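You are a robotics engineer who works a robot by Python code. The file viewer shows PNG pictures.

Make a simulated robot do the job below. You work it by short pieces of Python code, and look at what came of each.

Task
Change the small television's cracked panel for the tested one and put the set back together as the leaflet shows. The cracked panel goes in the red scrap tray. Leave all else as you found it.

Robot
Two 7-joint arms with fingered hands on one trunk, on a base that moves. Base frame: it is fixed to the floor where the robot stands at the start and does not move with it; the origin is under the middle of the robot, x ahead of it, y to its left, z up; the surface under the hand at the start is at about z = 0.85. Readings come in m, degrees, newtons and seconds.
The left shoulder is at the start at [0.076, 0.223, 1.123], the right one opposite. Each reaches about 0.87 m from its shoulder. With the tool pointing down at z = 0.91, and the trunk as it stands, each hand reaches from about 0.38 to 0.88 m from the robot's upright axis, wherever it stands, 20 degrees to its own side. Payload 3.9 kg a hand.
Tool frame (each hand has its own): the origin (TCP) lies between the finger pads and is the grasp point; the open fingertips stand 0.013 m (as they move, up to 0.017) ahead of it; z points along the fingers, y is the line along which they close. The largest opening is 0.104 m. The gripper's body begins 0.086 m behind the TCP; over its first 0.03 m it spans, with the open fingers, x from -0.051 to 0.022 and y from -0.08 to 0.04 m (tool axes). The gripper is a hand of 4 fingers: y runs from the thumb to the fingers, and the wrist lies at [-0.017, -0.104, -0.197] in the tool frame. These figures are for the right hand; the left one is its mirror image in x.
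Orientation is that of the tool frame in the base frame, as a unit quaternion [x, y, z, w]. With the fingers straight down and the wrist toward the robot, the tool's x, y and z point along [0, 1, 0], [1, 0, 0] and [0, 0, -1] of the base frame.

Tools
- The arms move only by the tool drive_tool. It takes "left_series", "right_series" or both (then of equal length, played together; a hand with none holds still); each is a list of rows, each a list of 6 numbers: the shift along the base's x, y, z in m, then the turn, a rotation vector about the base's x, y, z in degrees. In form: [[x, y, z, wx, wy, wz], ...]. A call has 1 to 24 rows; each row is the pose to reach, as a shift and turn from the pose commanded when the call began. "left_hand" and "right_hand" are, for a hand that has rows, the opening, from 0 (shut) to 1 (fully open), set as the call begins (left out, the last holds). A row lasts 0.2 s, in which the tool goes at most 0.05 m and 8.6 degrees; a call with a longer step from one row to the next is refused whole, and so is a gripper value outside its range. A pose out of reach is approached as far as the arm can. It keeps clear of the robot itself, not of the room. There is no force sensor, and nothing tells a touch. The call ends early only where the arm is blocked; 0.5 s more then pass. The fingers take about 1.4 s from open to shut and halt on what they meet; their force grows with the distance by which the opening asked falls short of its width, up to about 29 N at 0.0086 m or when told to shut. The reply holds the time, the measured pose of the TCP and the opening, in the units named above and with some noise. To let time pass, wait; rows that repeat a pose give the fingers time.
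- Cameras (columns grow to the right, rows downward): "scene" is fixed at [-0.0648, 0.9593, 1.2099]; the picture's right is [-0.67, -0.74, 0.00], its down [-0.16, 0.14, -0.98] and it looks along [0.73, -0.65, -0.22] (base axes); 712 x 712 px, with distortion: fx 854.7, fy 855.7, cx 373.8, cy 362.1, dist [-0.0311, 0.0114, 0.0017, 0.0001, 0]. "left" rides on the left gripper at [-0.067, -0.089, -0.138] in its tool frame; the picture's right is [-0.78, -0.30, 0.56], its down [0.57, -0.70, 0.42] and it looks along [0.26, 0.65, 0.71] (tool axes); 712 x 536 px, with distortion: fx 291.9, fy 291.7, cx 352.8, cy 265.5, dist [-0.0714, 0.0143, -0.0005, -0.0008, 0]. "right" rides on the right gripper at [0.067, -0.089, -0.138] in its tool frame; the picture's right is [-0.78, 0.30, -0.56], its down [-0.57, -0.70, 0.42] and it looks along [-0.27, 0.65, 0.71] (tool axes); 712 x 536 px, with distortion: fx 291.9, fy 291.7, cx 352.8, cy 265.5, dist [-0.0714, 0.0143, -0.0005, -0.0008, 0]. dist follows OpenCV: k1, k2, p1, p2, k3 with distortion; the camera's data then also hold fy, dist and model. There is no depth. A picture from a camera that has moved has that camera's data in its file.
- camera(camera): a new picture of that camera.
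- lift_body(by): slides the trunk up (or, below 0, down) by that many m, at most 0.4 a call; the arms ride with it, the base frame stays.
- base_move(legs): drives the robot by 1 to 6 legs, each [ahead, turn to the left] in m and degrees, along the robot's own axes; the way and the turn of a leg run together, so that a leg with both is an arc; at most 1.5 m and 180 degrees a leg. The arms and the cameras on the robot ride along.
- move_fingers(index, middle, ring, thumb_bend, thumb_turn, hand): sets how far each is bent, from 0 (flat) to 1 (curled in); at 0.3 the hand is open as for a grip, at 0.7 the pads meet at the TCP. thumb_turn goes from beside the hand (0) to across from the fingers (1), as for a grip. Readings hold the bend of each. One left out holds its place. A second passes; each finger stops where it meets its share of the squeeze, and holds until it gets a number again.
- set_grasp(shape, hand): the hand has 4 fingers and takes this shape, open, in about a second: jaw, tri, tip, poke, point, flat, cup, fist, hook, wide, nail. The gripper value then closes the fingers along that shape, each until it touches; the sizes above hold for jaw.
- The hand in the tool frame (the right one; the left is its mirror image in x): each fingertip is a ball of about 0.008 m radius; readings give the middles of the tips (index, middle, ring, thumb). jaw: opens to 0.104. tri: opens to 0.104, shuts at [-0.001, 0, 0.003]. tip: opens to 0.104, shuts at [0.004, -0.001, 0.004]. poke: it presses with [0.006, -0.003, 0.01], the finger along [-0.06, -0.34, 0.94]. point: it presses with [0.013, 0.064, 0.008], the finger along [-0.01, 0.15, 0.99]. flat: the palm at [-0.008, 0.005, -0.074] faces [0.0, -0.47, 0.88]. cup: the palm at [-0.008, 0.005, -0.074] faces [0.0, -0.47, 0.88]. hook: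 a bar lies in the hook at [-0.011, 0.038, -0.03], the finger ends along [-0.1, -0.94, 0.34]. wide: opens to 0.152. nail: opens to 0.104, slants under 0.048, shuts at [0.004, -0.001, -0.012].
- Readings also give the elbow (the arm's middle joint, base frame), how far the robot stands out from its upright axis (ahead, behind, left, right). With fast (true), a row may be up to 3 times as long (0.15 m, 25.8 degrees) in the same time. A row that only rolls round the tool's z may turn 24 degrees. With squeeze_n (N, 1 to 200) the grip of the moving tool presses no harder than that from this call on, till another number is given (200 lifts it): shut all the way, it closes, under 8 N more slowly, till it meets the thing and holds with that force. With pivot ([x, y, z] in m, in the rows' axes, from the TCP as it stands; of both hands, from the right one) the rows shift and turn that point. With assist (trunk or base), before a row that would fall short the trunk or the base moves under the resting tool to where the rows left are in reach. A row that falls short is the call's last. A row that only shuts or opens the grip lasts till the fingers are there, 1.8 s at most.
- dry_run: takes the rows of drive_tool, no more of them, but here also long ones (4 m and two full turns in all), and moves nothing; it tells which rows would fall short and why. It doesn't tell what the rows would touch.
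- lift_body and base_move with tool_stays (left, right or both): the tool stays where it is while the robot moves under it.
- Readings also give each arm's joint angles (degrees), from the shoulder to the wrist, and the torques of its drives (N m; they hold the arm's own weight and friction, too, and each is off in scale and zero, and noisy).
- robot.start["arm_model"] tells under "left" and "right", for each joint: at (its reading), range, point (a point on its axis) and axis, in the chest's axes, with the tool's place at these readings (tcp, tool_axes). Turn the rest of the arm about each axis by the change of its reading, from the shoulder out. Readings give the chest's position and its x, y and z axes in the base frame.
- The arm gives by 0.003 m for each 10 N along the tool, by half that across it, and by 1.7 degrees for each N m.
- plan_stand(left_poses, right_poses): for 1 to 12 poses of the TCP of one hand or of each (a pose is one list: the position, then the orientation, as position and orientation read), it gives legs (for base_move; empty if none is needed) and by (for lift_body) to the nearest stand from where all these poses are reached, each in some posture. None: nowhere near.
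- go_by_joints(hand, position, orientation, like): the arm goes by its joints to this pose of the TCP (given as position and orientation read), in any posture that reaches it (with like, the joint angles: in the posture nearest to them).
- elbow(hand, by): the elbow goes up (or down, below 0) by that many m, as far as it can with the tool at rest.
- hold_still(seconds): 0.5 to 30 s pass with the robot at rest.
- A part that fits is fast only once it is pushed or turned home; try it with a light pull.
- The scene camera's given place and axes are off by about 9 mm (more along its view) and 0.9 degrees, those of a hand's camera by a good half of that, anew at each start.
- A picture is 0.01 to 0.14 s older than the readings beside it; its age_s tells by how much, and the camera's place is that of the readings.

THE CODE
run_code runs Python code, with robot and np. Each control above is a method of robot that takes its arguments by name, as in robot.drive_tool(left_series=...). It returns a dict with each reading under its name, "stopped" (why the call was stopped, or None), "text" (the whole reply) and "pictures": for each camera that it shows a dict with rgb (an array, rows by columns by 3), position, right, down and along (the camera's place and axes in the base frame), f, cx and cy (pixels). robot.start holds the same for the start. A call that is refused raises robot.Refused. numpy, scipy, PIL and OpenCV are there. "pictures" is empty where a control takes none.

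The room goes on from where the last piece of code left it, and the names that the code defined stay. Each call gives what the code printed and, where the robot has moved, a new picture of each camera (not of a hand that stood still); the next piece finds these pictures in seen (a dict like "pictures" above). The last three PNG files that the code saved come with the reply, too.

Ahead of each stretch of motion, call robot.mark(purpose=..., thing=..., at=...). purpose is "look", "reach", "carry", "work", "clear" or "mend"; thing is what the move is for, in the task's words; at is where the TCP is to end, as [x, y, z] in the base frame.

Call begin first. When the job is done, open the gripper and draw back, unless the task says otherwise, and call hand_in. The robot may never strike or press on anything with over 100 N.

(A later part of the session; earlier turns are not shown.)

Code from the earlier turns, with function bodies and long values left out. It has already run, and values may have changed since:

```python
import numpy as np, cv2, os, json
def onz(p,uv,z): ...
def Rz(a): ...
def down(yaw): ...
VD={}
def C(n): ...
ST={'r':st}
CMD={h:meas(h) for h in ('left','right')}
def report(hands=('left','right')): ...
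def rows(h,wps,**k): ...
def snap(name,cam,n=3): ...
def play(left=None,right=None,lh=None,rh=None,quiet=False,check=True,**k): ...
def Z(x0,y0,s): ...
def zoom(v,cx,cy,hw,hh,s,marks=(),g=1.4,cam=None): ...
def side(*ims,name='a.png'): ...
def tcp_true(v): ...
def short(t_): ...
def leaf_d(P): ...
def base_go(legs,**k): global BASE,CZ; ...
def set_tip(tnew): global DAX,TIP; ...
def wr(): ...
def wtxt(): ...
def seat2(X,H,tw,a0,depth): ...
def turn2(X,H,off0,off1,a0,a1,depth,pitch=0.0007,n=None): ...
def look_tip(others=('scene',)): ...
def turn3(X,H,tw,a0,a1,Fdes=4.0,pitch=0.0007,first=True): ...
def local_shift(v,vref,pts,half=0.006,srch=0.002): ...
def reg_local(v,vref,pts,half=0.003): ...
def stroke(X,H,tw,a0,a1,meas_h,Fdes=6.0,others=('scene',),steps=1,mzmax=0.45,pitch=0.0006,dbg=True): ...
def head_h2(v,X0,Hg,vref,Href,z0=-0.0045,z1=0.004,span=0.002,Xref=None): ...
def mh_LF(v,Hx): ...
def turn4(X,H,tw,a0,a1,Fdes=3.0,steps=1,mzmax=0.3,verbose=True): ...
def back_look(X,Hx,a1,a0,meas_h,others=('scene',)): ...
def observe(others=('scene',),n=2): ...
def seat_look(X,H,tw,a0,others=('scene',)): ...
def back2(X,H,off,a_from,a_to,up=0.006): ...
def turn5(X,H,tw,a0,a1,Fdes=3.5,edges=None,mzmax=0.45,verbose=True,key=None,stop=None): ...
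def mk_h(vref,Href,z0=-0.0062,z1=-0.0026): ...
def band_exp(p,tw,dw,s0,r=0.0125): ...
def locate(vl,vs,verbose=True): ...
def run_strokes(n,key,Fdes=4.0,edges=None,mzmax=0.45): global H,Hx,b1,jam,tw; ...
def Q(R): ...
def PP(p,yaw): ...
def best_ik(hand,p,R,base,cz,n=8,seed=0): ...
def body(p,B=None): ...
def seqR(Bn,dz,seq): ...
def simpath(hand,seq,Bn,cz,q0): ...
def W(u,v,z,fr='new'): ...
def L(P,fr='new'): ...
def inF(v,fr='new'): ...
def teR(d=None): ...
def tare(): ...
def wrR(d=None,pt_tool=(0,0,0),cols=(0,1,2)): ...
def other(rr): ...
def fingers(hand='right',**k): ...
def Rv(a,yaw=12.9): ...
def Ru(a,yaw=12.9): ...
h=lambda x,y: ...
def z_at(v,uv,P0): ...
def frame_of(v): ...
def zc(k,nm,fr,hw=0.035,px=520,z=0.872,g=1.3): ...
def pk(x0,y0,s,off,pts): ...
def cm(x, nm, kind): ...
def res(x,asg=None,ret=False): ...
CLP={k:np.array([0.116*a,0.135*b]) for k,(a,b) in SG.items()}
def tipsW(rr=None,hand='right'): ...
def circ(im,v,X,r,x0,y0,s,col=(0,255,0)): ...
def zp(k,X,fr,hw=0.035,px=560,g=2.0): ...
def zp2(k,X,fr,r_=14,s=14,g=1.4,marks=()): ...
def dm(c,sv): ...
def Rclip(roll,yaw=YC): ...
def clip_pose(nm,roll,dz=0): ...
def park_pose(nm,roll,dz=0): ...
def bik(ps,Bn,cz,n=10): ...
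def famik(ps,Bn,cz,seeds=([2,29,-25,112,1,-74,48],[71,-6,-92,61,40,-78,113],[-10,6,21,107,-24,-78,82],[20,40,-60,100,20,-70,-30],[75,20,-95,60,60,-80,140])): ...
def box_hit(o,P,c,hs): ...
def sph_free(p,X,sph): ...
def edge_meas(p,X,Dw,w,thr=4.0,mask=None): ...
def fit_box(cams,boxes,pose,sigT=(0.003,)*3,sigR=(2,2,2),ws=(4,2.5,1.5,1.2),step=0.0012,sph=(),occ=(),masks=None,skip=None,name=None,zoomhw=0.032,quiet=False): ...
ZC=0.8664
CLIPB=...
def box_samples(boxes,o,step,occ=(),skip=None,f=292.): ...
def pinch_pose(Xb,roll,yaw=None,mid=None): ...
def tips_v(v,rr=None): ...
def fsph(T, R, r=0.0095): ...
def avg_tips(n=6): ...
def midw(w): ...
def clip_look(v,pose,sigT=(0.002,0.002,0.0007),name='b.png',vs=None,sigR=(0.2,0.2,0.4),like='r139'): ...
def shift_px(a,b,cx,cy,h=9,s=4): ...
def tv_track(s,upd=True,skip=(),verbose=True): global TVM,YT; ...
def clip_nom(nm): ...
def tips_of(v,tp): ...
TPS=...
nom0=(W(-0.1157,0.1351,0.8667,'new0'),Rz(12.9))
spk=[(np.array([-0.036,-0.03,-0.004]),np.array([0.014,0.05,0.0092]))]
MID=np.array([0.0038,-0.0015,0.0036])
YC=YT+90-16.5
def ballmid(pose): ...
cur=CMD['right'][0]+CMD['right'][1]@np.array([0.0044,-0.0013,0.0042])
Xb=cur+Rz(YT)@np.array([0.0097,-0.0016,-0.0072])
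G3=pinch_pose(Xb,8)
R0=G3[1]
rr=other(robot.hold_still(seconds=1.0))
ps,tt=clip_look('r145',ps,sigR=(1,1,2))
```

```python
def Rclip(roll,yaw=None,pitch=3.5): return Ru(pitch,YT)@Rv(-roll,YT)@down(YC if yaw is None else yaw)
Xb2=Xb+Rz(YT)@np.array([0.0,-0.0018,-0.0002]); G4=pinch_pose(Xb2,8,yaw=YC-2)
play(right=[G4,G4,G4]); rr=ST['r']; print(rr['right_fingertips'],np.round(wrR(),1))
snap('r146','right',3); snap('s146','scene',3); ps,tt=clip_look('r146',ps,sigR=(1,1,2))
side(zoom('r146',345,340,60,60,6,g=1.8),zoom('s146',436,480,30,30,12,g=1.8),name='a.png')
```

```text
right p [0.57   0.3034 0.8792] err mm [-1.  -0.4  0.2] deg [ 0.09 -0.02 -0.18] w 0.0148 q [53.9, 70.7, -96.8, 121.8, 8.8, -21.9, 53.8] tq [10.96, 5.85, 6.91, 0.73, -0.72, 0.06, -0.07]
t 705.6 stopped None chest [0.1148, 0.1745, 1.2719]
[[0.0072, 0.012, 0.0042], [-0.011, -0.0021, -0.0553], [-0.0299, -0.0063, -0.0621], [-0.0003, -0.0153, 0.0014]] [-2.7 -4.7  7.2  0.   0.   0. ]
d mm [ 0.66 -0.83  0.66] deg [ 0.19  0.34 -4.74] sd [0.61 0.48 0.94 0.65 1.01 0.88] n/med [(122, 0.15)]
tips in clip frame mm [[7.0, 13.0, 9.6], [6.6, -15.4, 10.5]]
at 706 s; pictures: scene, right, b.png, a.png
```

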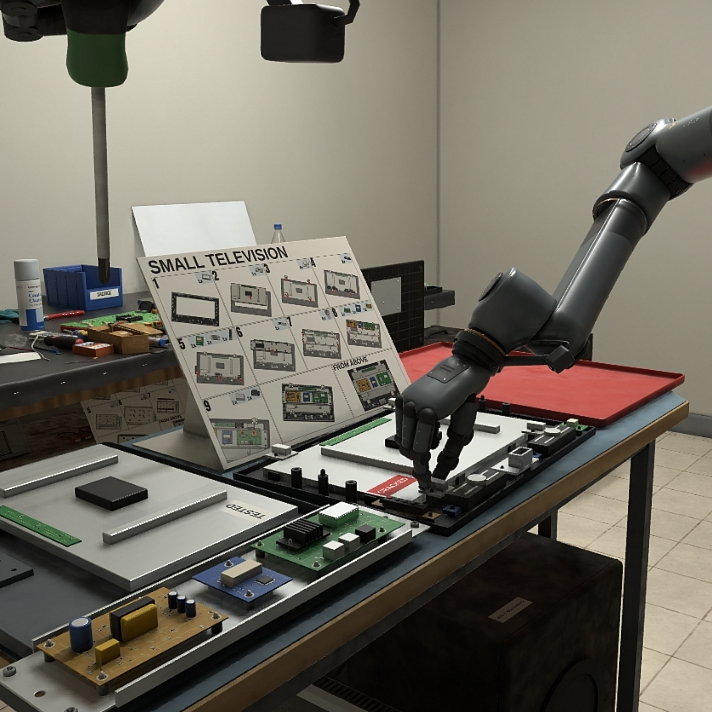

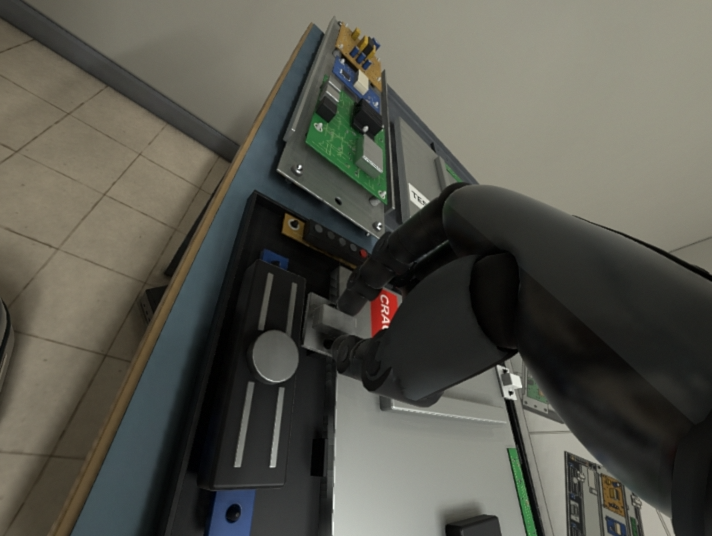

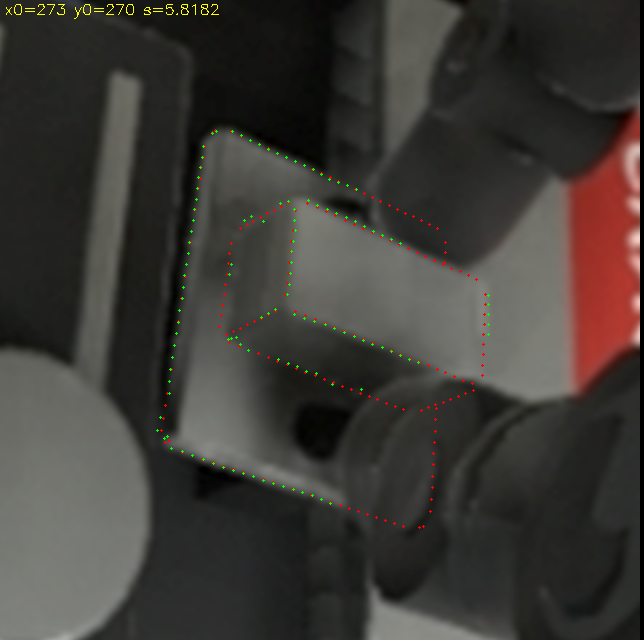

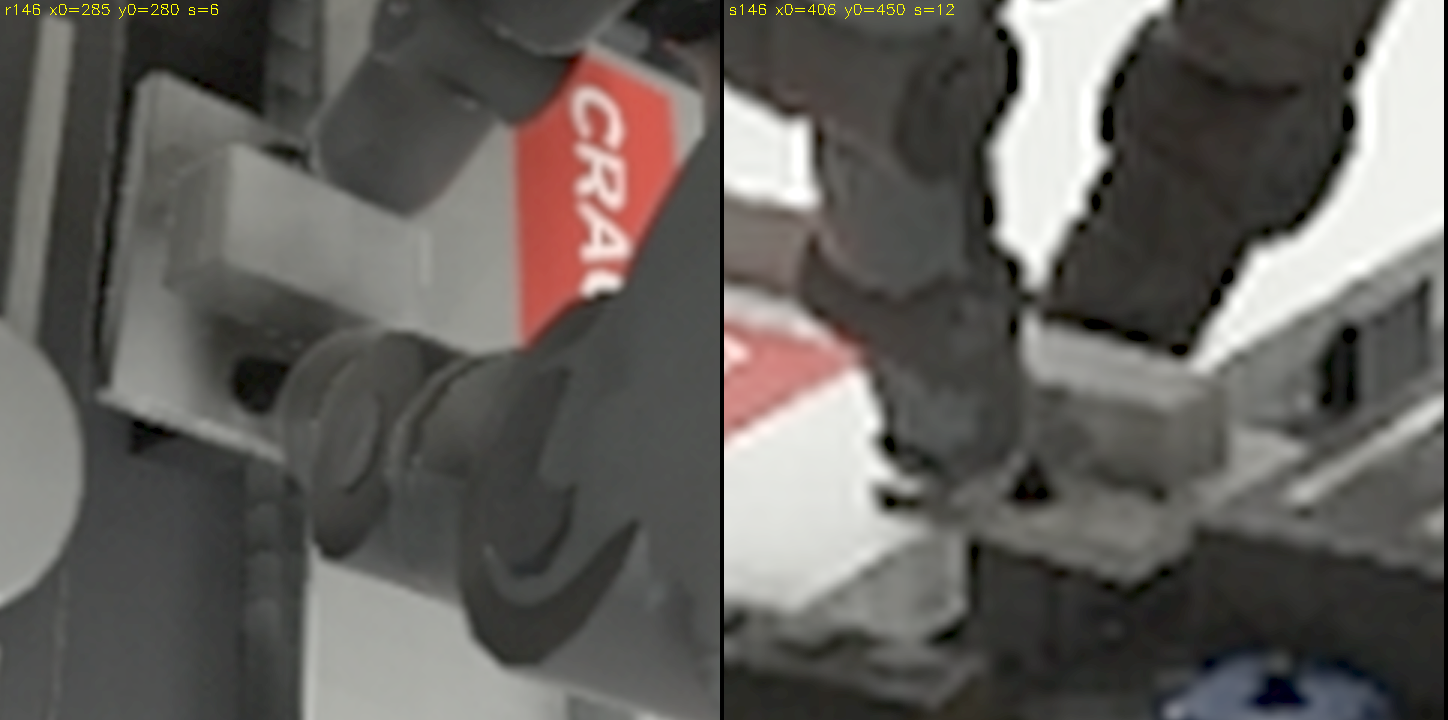

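```python
def Rclip(roll,yaw=None,pitch=-0.5): return Ru(pitch,YT)@Rv(-roll,YT)@down(YC if yaw is None else yaw)
Xb3=Xb+Rz(YT)@np.array([0.0,-0.0013,0.0008]); G5=pinch_pose(Xb3,8,yaw=YC)
play(right=[G5,G5,G5,G5]); rr=ST['r']; print(rr['right_fingertips'],np.round(wrR(),1))
snap('r147','right',3); snap('s147','scene',3); ps,tt=clip_look('r147',(ps[0],Rz(YT)),sigR=(1,1,3))
side(zoom('r147',345,340,60,60,6,g=1.8),zoom('s147',436,480,30,30,12,g=1.8),name='a.png')
```

```text
right p [0.5707 0.3061 0.8815] err mm [-0.1  1.4  1.5] deg [ 0.17  0.17 -0.03] w 0.0131 q [61.4, 69.2, -102.3, 122.6, 15.9, -24.8, 49.4] tq [11.46, 5.88, 5.6, 1.7, -0.56, -0.05, -0.16]
t 706.7 stopped None chest [0.1148, 0.1749, 1.2719]
[[0.0072, 0.012, 0.0042], [-0.0109, -0.0027, -0.0548], [-0.0299, -0.0063, -0.0621], [-0.0001, -0.013, 0.0022]] [-0.2  1.8  3.1  0.   0.   0. ]
d mm [-2.01 -0.18 -0.14] deg [-0.09  0.94 -2.78] sd [0.39 0.27 0.57 0.67 2.06 0.94] n/med [(137, 0.22)]
tips in clip frame mm [[7.7, 14.5, 8.9], [8.6, -11.5, 11.0]]
at 707 s; pictures: scene, right, b.png, a.png
```

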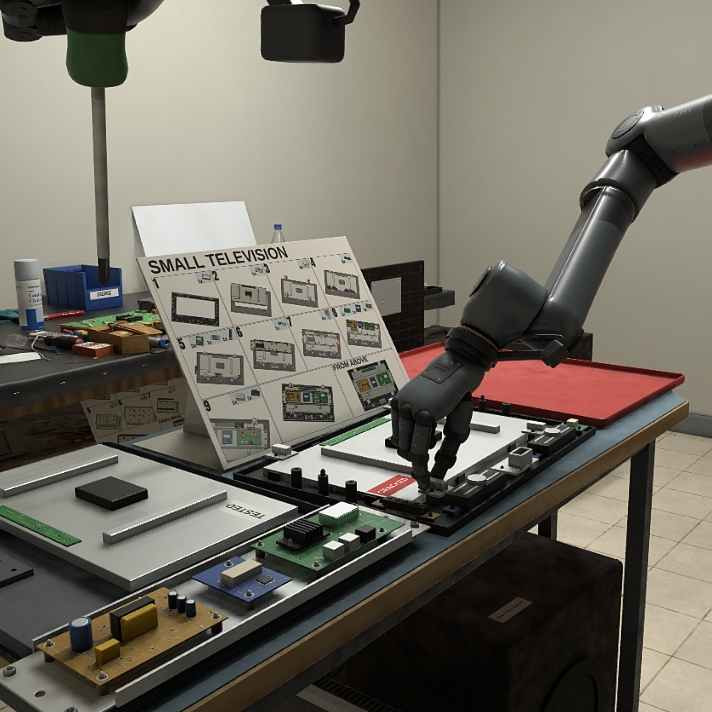

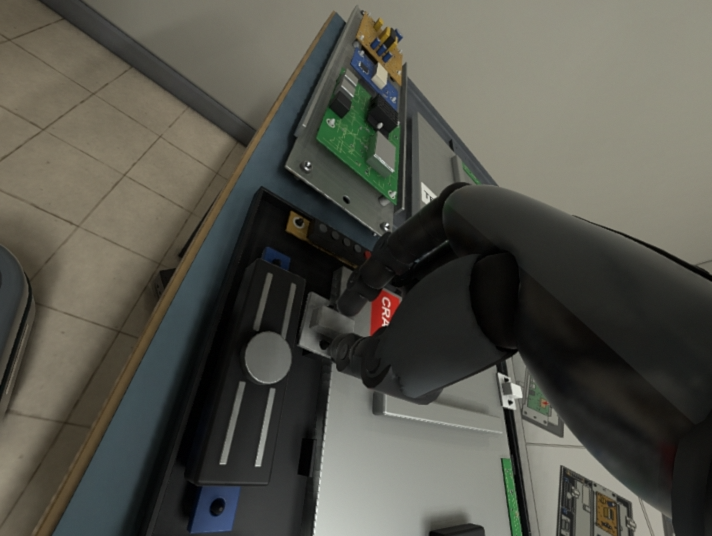

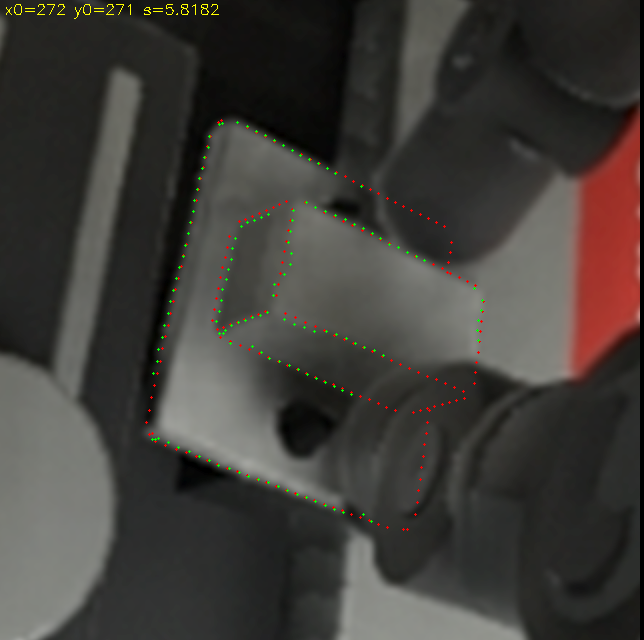

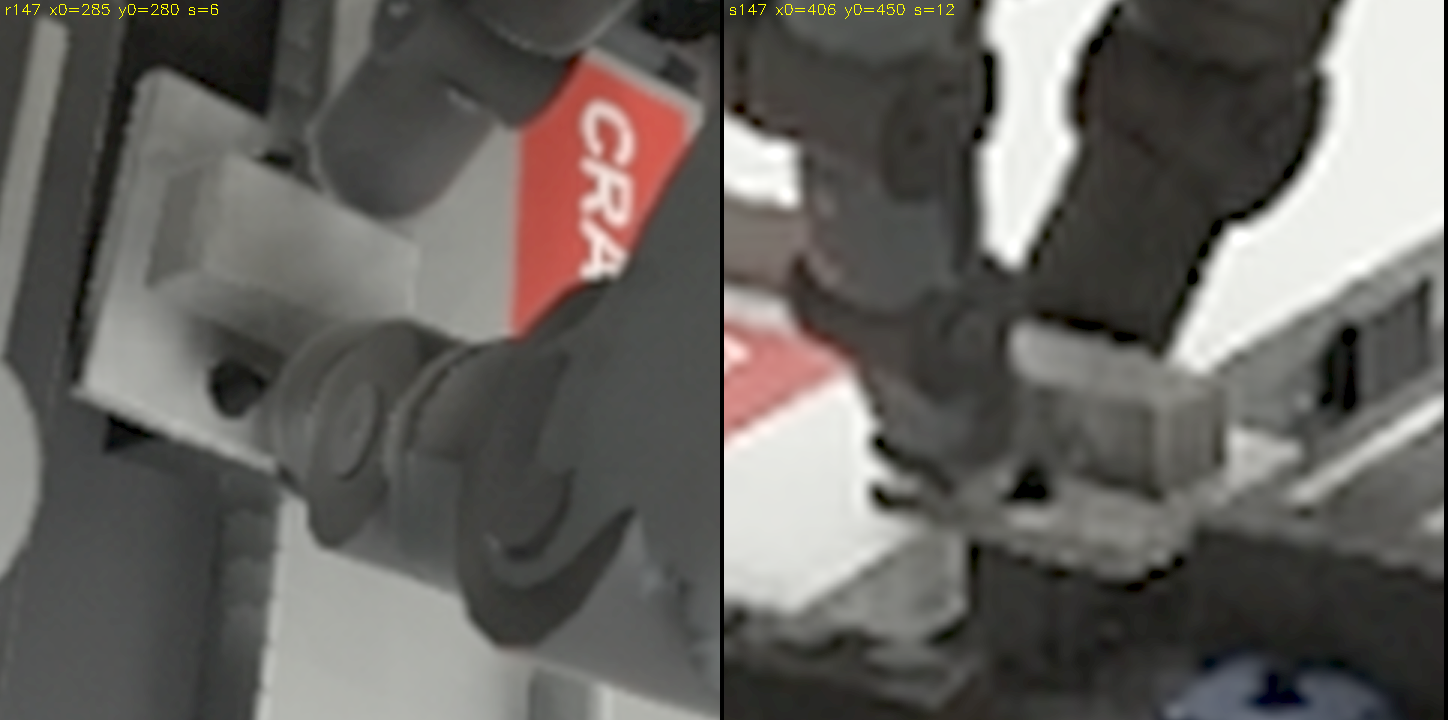

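```python
robot.mark(purpose='work',thing='near-left white clip',at=[float(x) for x in G5[0]+[0,0,0.02]])
def inh(v,ps):
    pt,Rt=tcp_true(v); return (Rt.T@(ps[0]-pt),Rt.T@ps[1])
def held(v,I):
    if v not in VD: VD[v]=VD['r139']
    pt,Rt=tcp_true(v); return (pt+Rt@I[0],Rt@I[1])
I0=inh('r147',ps)
play(right=[(G5[0]+[0,0,0.002*k],G5[1]) for k in (1,2)]); rr=ST['r']; print(rr['right_fingertips'],np.round(wrR(),1))
snap('r148','right',3); snap('s148','scene',3); ps,tt=clip_look('r148',held('r148',I0),sigT=(0.002,0.002,0.002),sigR=(4,4,3),vs='s148')
side(zoom('r148',345,340,60,60,6,g=1.8),zoom('s148',436,480,30,30,12,g=1.8),name='a.png')
```

```text
right p [0.571  0.3057 0.8834] err mm [ 0.2  1.  -0.6] deg [ 0.17  0.06 -0.15] w 0.0109 q [61.8, 69.5, -102.5, 122.9, 16.4, -24.8, 49.1] tq [13.24, 6.98, 7.35, 1.69, -0.87, 0.06, -0.05]
t 707.6 stopped None chest [0.115, 0.1745, 1.2719]
[[0.0075, 0.0112, 0.0044], [-0.0109, -0.0027, -0.0548], [-0.0299, -0.0063, -0.0621], [-0.0001, -0.013, 0.0025]] [-0.7  2.3 -1.4  0.   0.   0. ]
d mm [-0.48  1.01 -0.31] deg [-0.43 -0.59 -0.26] sd [0.25 0.15 0.2  0.84 1.02 0.85] n/med [(117, 0.33), (122, 0.26)]
tips in clip frame mm [[7.7, 12.8, 8.9], [9.3, -12.6, 10.8]]
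at 708 s; pictures: scene, b.png, a.png
```

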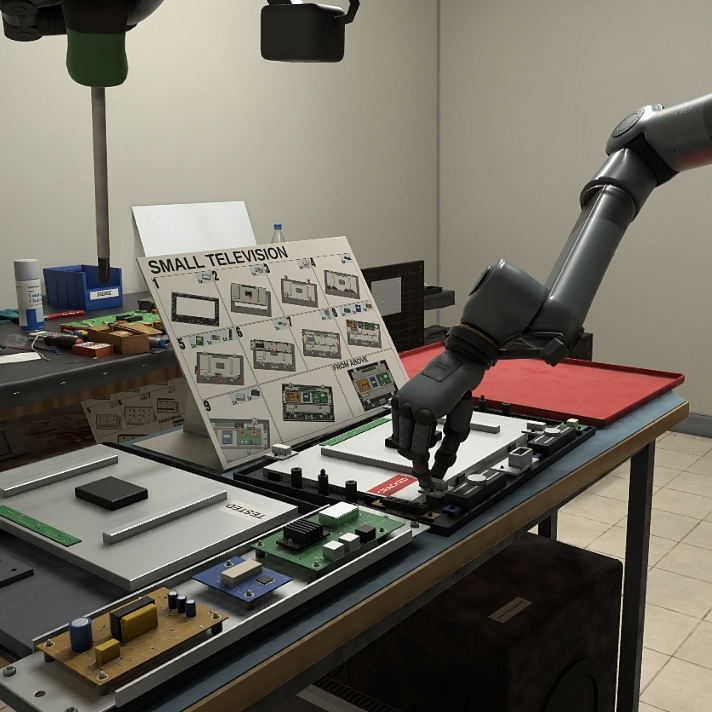

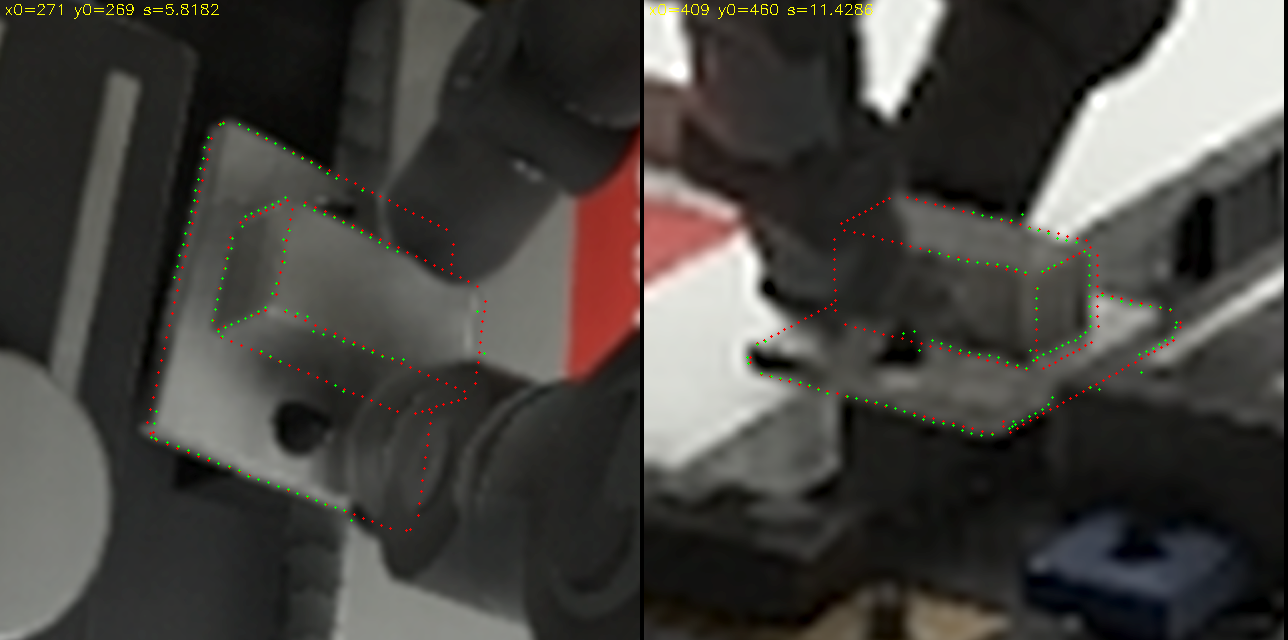

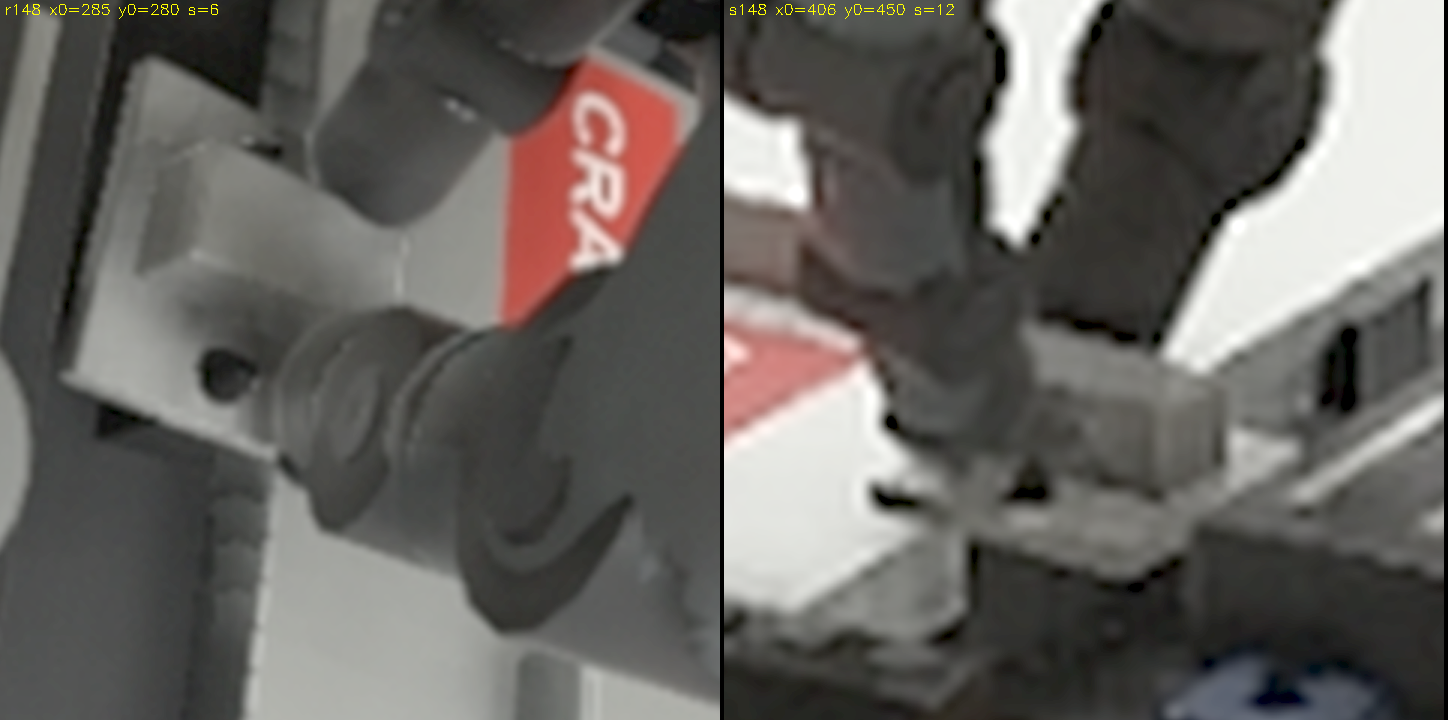

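```python
tv_track('s148')
a=Z(275,270,5)
def rel_clip(v,ps): 
    p=dict(C(v)); p['position']=ps[1].T@(p['position']-ps[0])
    for k in('right','down','along'): p[k]=p[k]@ps[1]
    return p
T,Rt=tips_of('r139',TPS['r139']); p139=fit_box([C('r139')],CLIPB,nom0,sigT=(0.002,0.002,0.0007),sigR=(.2,.2,.2),sph=fsph(T,Rt))
print('block corner',np.round(onz(rel_clip('r139',p139),a(72,432),-0.0125)*1e3,1))
ims=[zoom('s138',432,497,24,20,14,g=2.6),zoom('r138',290,350,34,28,10,g=2.8)]
side(*ims,name='a.png')
side(zp('r125',[-0.116,-0.135,0.86],'new0',g=1.6),zp('r124',[-0.116,-0.135,0.86],'new0',g=2.2),zp('r124',[0.116,-0.135,0.86],'new0',g=2.2),name='b.png')
side(zp('l122',[-0.116,0.135,0.86],'new0',g=2.6),zp('r126',[0.116,0.135,0.86],'new0',g=2.6),zp('s138',[0.116,0.135,0.86],'new0',g=2.6),name='c.png')
```

```text
set moved mm [-0.92  0.02] deg 0.170 n 15 med 0.10 max 0.74
d mm [ 0.59  0.15 -0.32] deg [0.01 0.01 0.01] sd [0.37 0.28 0.63 0.2  0.2  0.19] n/med [(174, 0.22)]
block corner [ -5.2 -16.2 -12.5]
at 708 s; pictures: a.png, b.png, c.png
```

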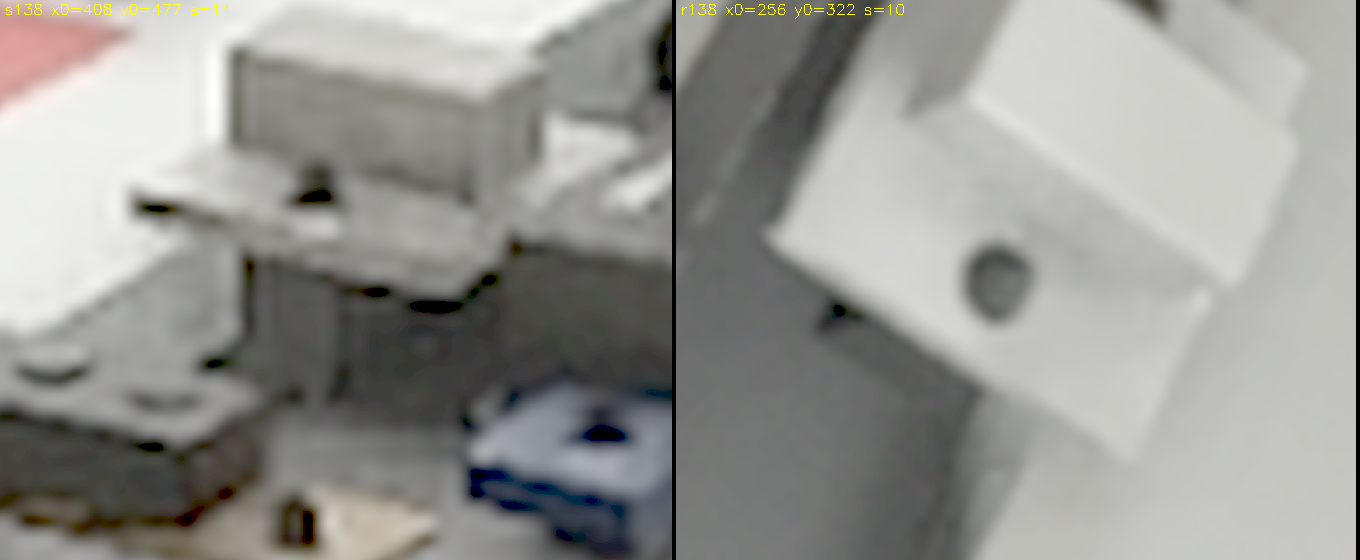

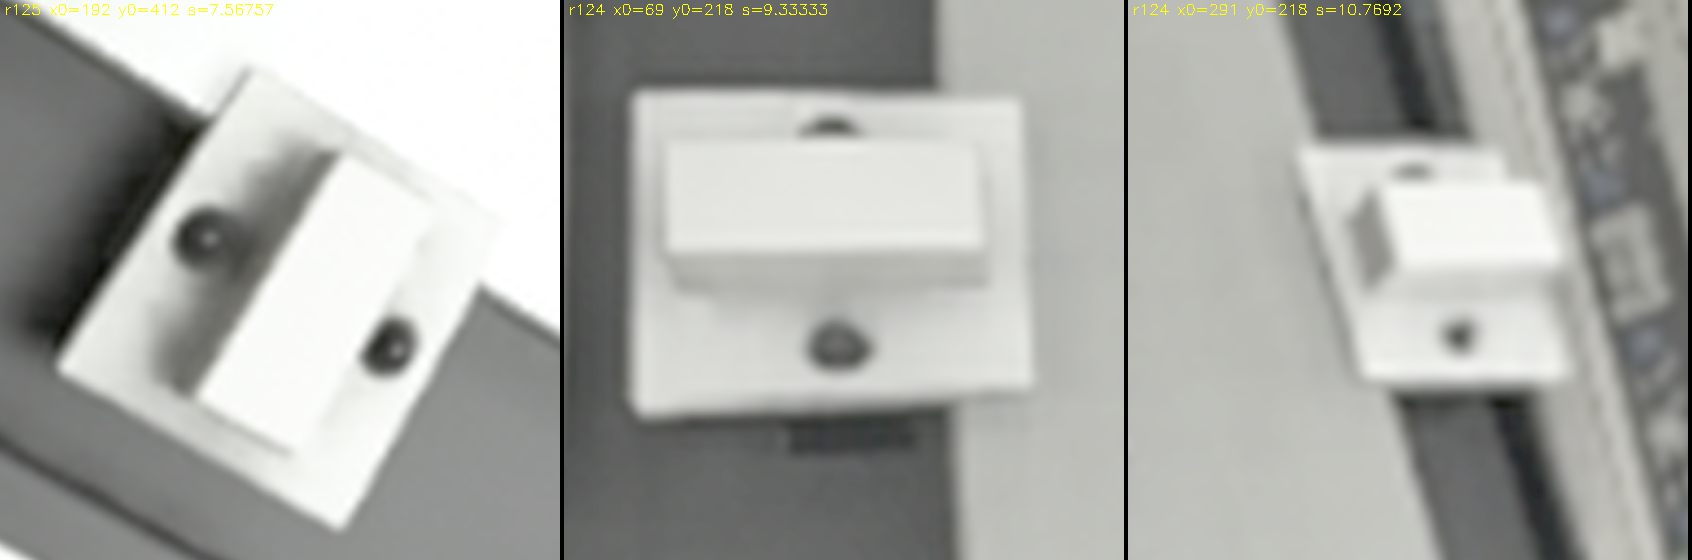

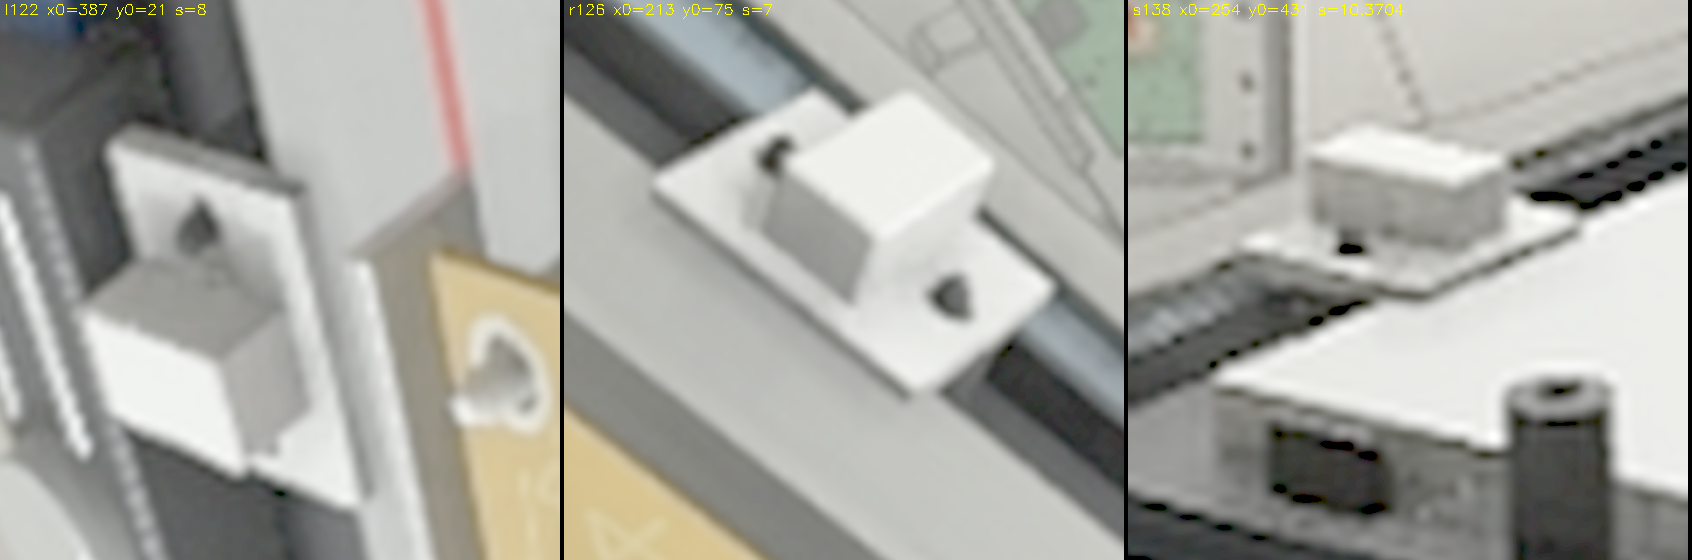

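```python
MIDP=np.array([0.0045,-0.0015,0.0040])
def edge_pose(nm,eu,hc,roll=2,pitch=1.0,dv=0.0,dyaw=0):
    R=Rclip(roll,YT+90-11.8+dyaw,pitch); return (W(CLP[nm][0]+0.0003+eu,CLP[nm][1]+dv,ZC+0.0003+hc)-R@MIDP,R)
G6=edge_pose('NL',-0.009,-0.004,dv=-0.001)
robot.mark(purpose='mend',thing='near-left white clip',at=[float(x) for x in G6[0]])
play(right=[CMD['right']],rh=0.40,quiet=True)
play(right=rows('right',[(G6[0]+[0,0,0.019],G6[1],0.008,4),(G6[0]+[0,0,0.004],G6[1],0.006),(G6[0],G6[1],0.003)]))
rr=ST['r']; print(rr['right_fingertips'],np.round(wrR(),1))
snap('r149','right',3); snap('s149','scene',3); tv_track('s149')
ps,tt=clip_look('r149',(clip_nom('NL')[0],Rz(YT-2.8)),sigR=(1,1,2))
side(zoom('r149',345,340,70,70,5,g=2.2),zoom('s149',436,490,36,36,10,g=2.2),name='a.png')
```

```text
right p [0.5549 0.3028 0.8685] err mm [-0.7  0.1  1.6] deg [-0.03 -0.32 -0.11] w 0.0426 q [66.3, 68.1, -108.1, 120.8, 25.6, -17.0, 42.7] tq [12.66, 6.3, 8.58, 2.48, -0.87, 0.47, -0.04]
t 711.4 stopped None chest [0.1152, 0.1743, 1.2719]
[[0.0089, 0.0267, 0.0039], [-0.0111, -0.0037, -0.0461], [-0.0301, -0.0071, -0.0538], [-0.0005, -0.0286, 0.0022]] [ 0.2  2.9 -4.3  0.   0.   0. ]
set moved mm [-0.94  0.06] deg 0.173 n 12 med 0.05 max 0.24
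d mm [-0.94  0.61  0.47] deg [ 0.13  0.8  -0.48] sd [0.48 0.47 0.8  0.73 1.41 0.76] n/med [(150, 0.29)]
tips in clip frame mm [[-9.1, 26.6, -3.2], [-8.0, -29.5, -2.4]]
at 711 s; pictures: scene, right, b.png, a.png
```

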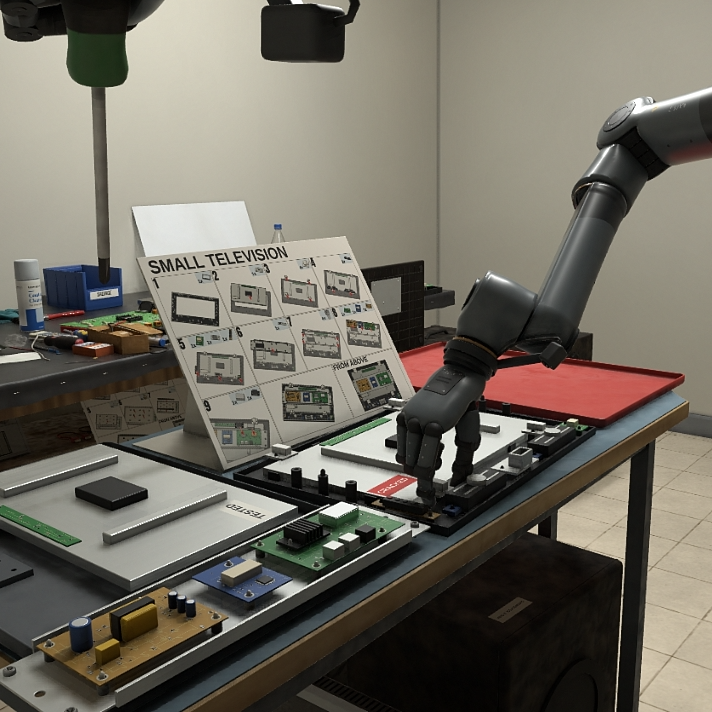

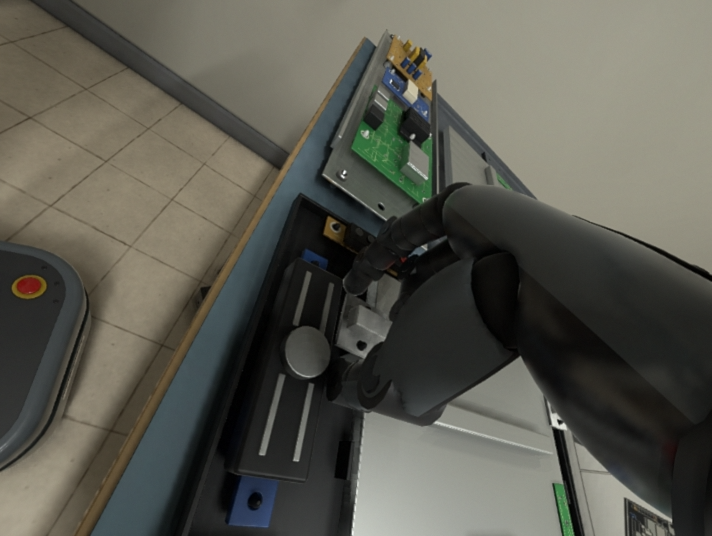

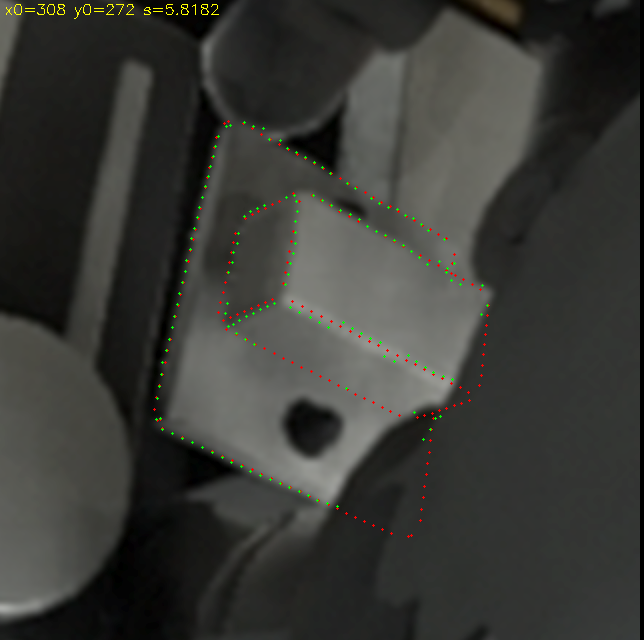

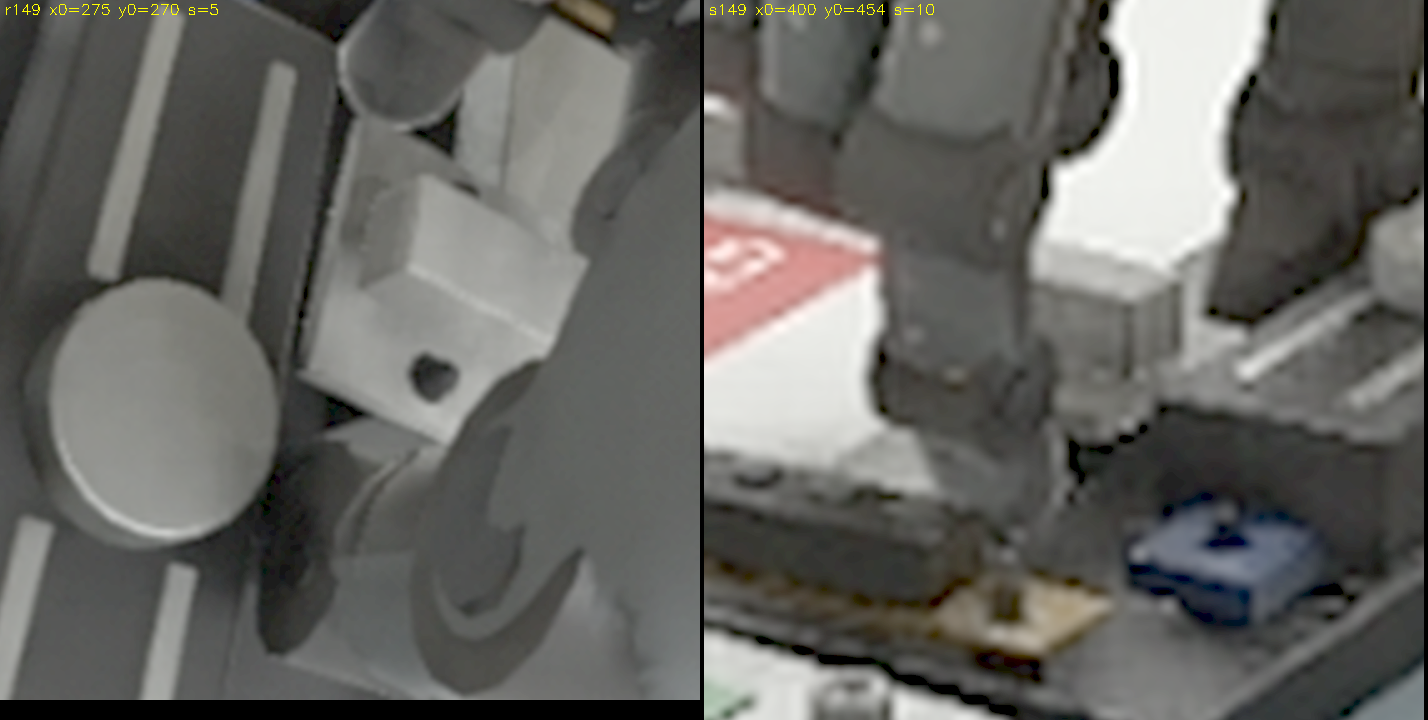

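```python
G7=(G6[0]+Rz(YT)@np.array([0,0.0006,-0.0004]),G6[1])
play(right=[G7],rh=0.0,squeeze_n=15,quiet=True); play(right=[G7]); rr=ST['r']; print(rr['right_fingertips'],np.round(wrR(),1))
snap('r150','right',2); ps,tt=clip_look('r150',ps,sigR=(1,1,2),name=None); I0=inh('r150',ps)
robot.mark(purpose='work',thing='near-left white clip',at=[float(x) for x in G7[0]+[0,0,0.02]])
play(right=[(G7[0]+[0,0,0.002*k],G7[1]) for k in (1,2,3)]); rr=ST['r']; print(rr['right_fingertips'],np.round(wrR(),1))
snap('r151','right',2); snap('s151','scene',2); tv_track('s151',upd=False)
ps,tt=clip_look('r151',held('r151',I0),sigT=(0.002,0.002,0.003),sigR=(4,8,3))
side(zoom('r151',355,335,70,70,5,g=2.2),zoom('s151',436,490,36,36,10,g=2.2),name='a.png')
```

```text
right p [0.5524 0.3016 0.8659] err mm [-3.  -1.7 -0.6] deg [-0.03 -0.09 -0.11] w 0.0132 q [66.1, 67.8, -108.0, 120.7, 25.6, -17.2, 42.9] tq [14.09, 5.82, 9.06, 0.16, -1.12, 0.28, -0.12]
t 713.4 stopped None chest [0.1156, 0.1729, 1.2708]
[[0.0074, 0.0014, -0.0005], [-0.0107, -0.003, -0.0547], [-0.0303, -0.0064, -0.0613], [0.0024, -0.0089, 0.0009]] [-3.9 -3.8  1.6  0.   0.   0. ]
d mm [ 0.03 -0.    0.  ] deg [ 0.   -0.   -0.01] sd [0.96 2.   0.68 1.   1.   1.95] n/med [(1, 0.0)]
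tips in clip frame mm [[-13.1, 1.6, -1.4], [-9.7, -9.3, -2.8]]
right p [0.5516 0.3031 0.8711] err mm [-3.8 -0.2 -1.4] deg [-0.03  0.02 -0.22] w 0.0 q [67.2, 68.3, -108.5, 121.6, 26.6, -17.2, 42.6] tq [14.79, 5.69, 8.93, -0.68, -1.1, 0.28, -0.18]
t 714.7 stopped None chest [0.1156, 0.1731, 1.2708]
[[0.0072, 0.0018, 0.004], [-0.0103, -0.0032, -0.0477], [-0.03, -0.0066, -0.0565], [0.0016, -0.0078, 0.0024]] [-5.1 -6.   3.8  0.   0.   0. ]
set moved mm [-0.33  0.25] deg 0.050 n 12 med 0.05 max 0.34
d mm [-0.14  0.63  0.69] deg [-0.03  0.19  0.34] sd [1.56 1.83 2.02 3.85 5.1  3.02] n/med [(6, 0.33)]
tips in clip frame mm [[-12.5, 1.5, -6.6], [-8.5, -8.9, -5.0]]
at 715 s; pictures: scene, right, b.png, a.png
```

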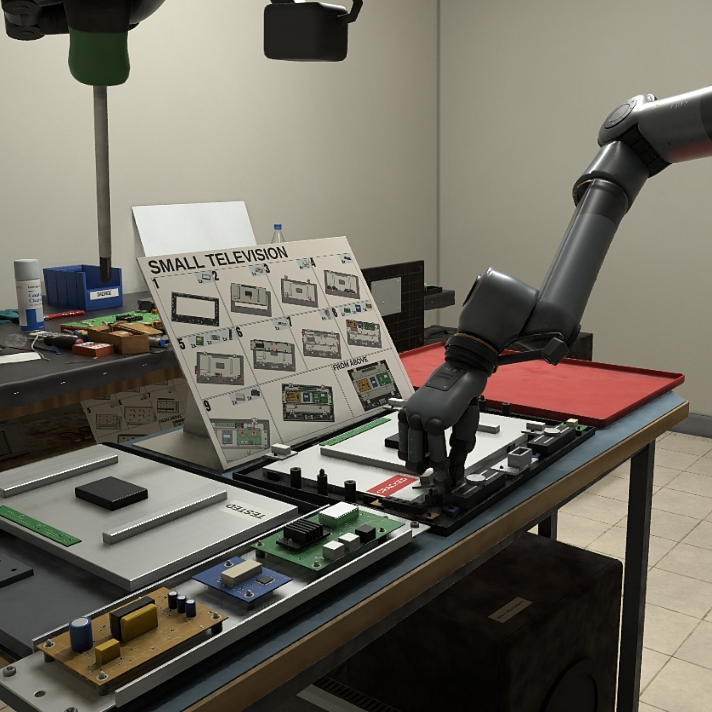

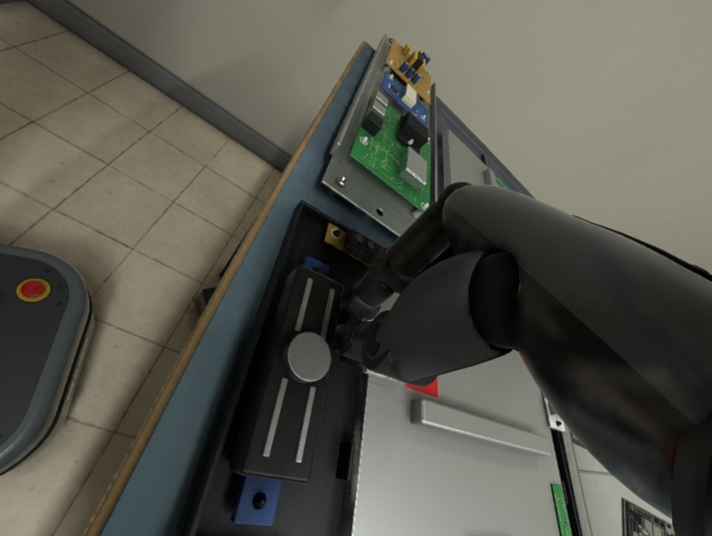

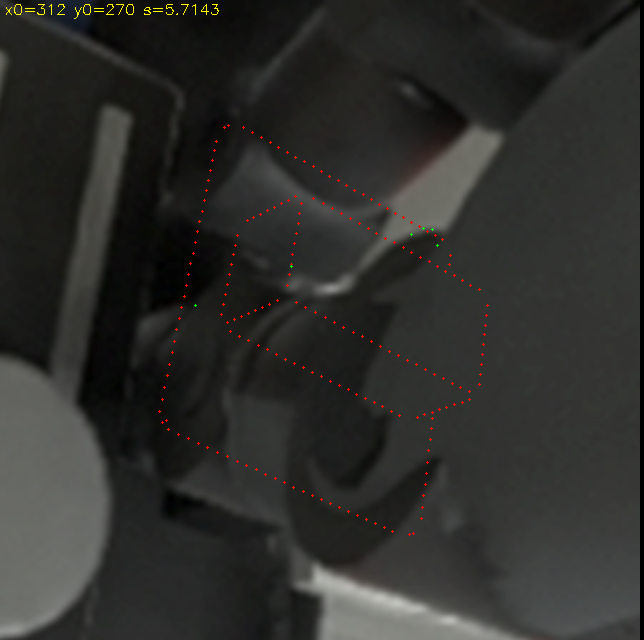

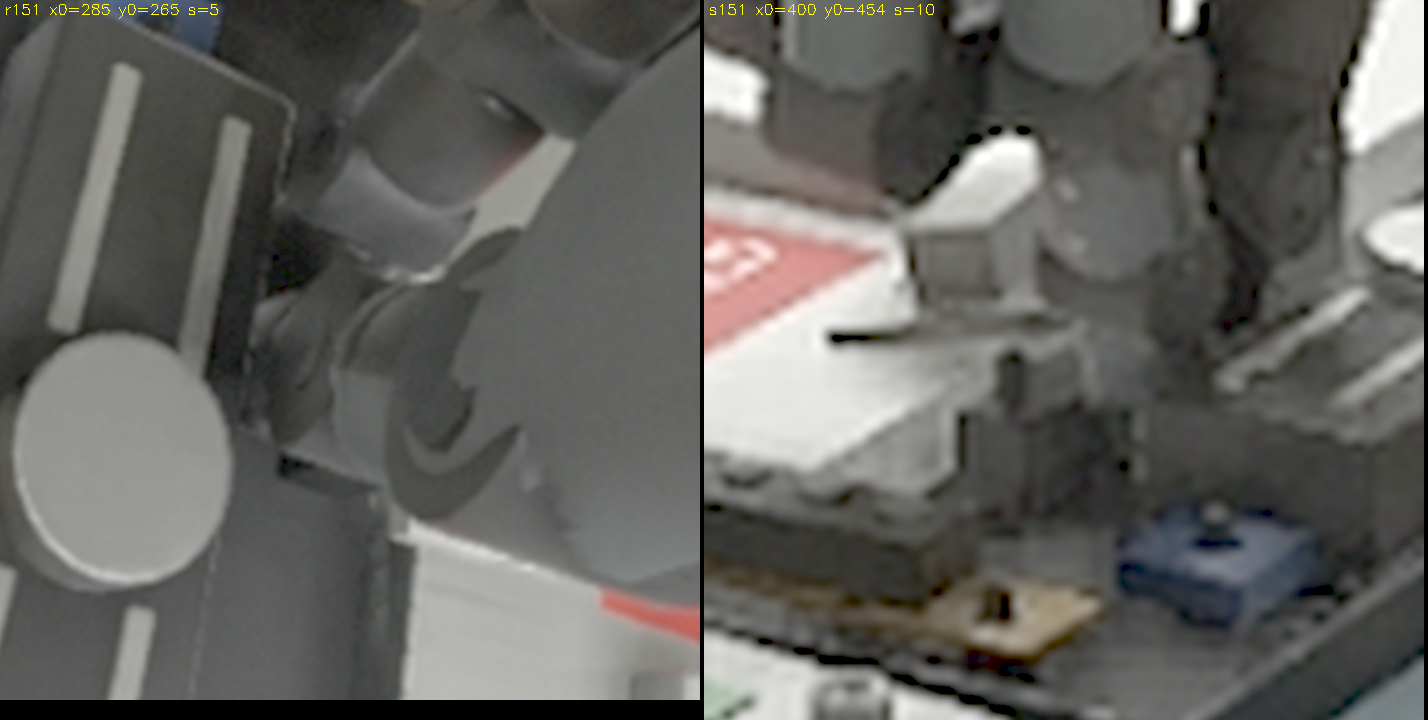

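```python
snap('s152','scene',8); snap('r152','right',4); VD['r152']=VD['r139']
side(zoom('s152',432,484,30,26,16,g=1.7),zoom('r150',365,335,60,60,7,g=2.2),name='a.png')
T=tips_v('r152'); print(np.round((np.array([L(t) for t in T])-np.r_[CLP['NL'],ZC])*1e3,1))
```

```text
[[-12.8   4.2  -0. ]
 [  1.6  -5.3  52. ]
 [ 19.9 -12.8  61.2]
 [ -9.4  -6.4   1.5]]
at 715 s; pictures: a.png
```

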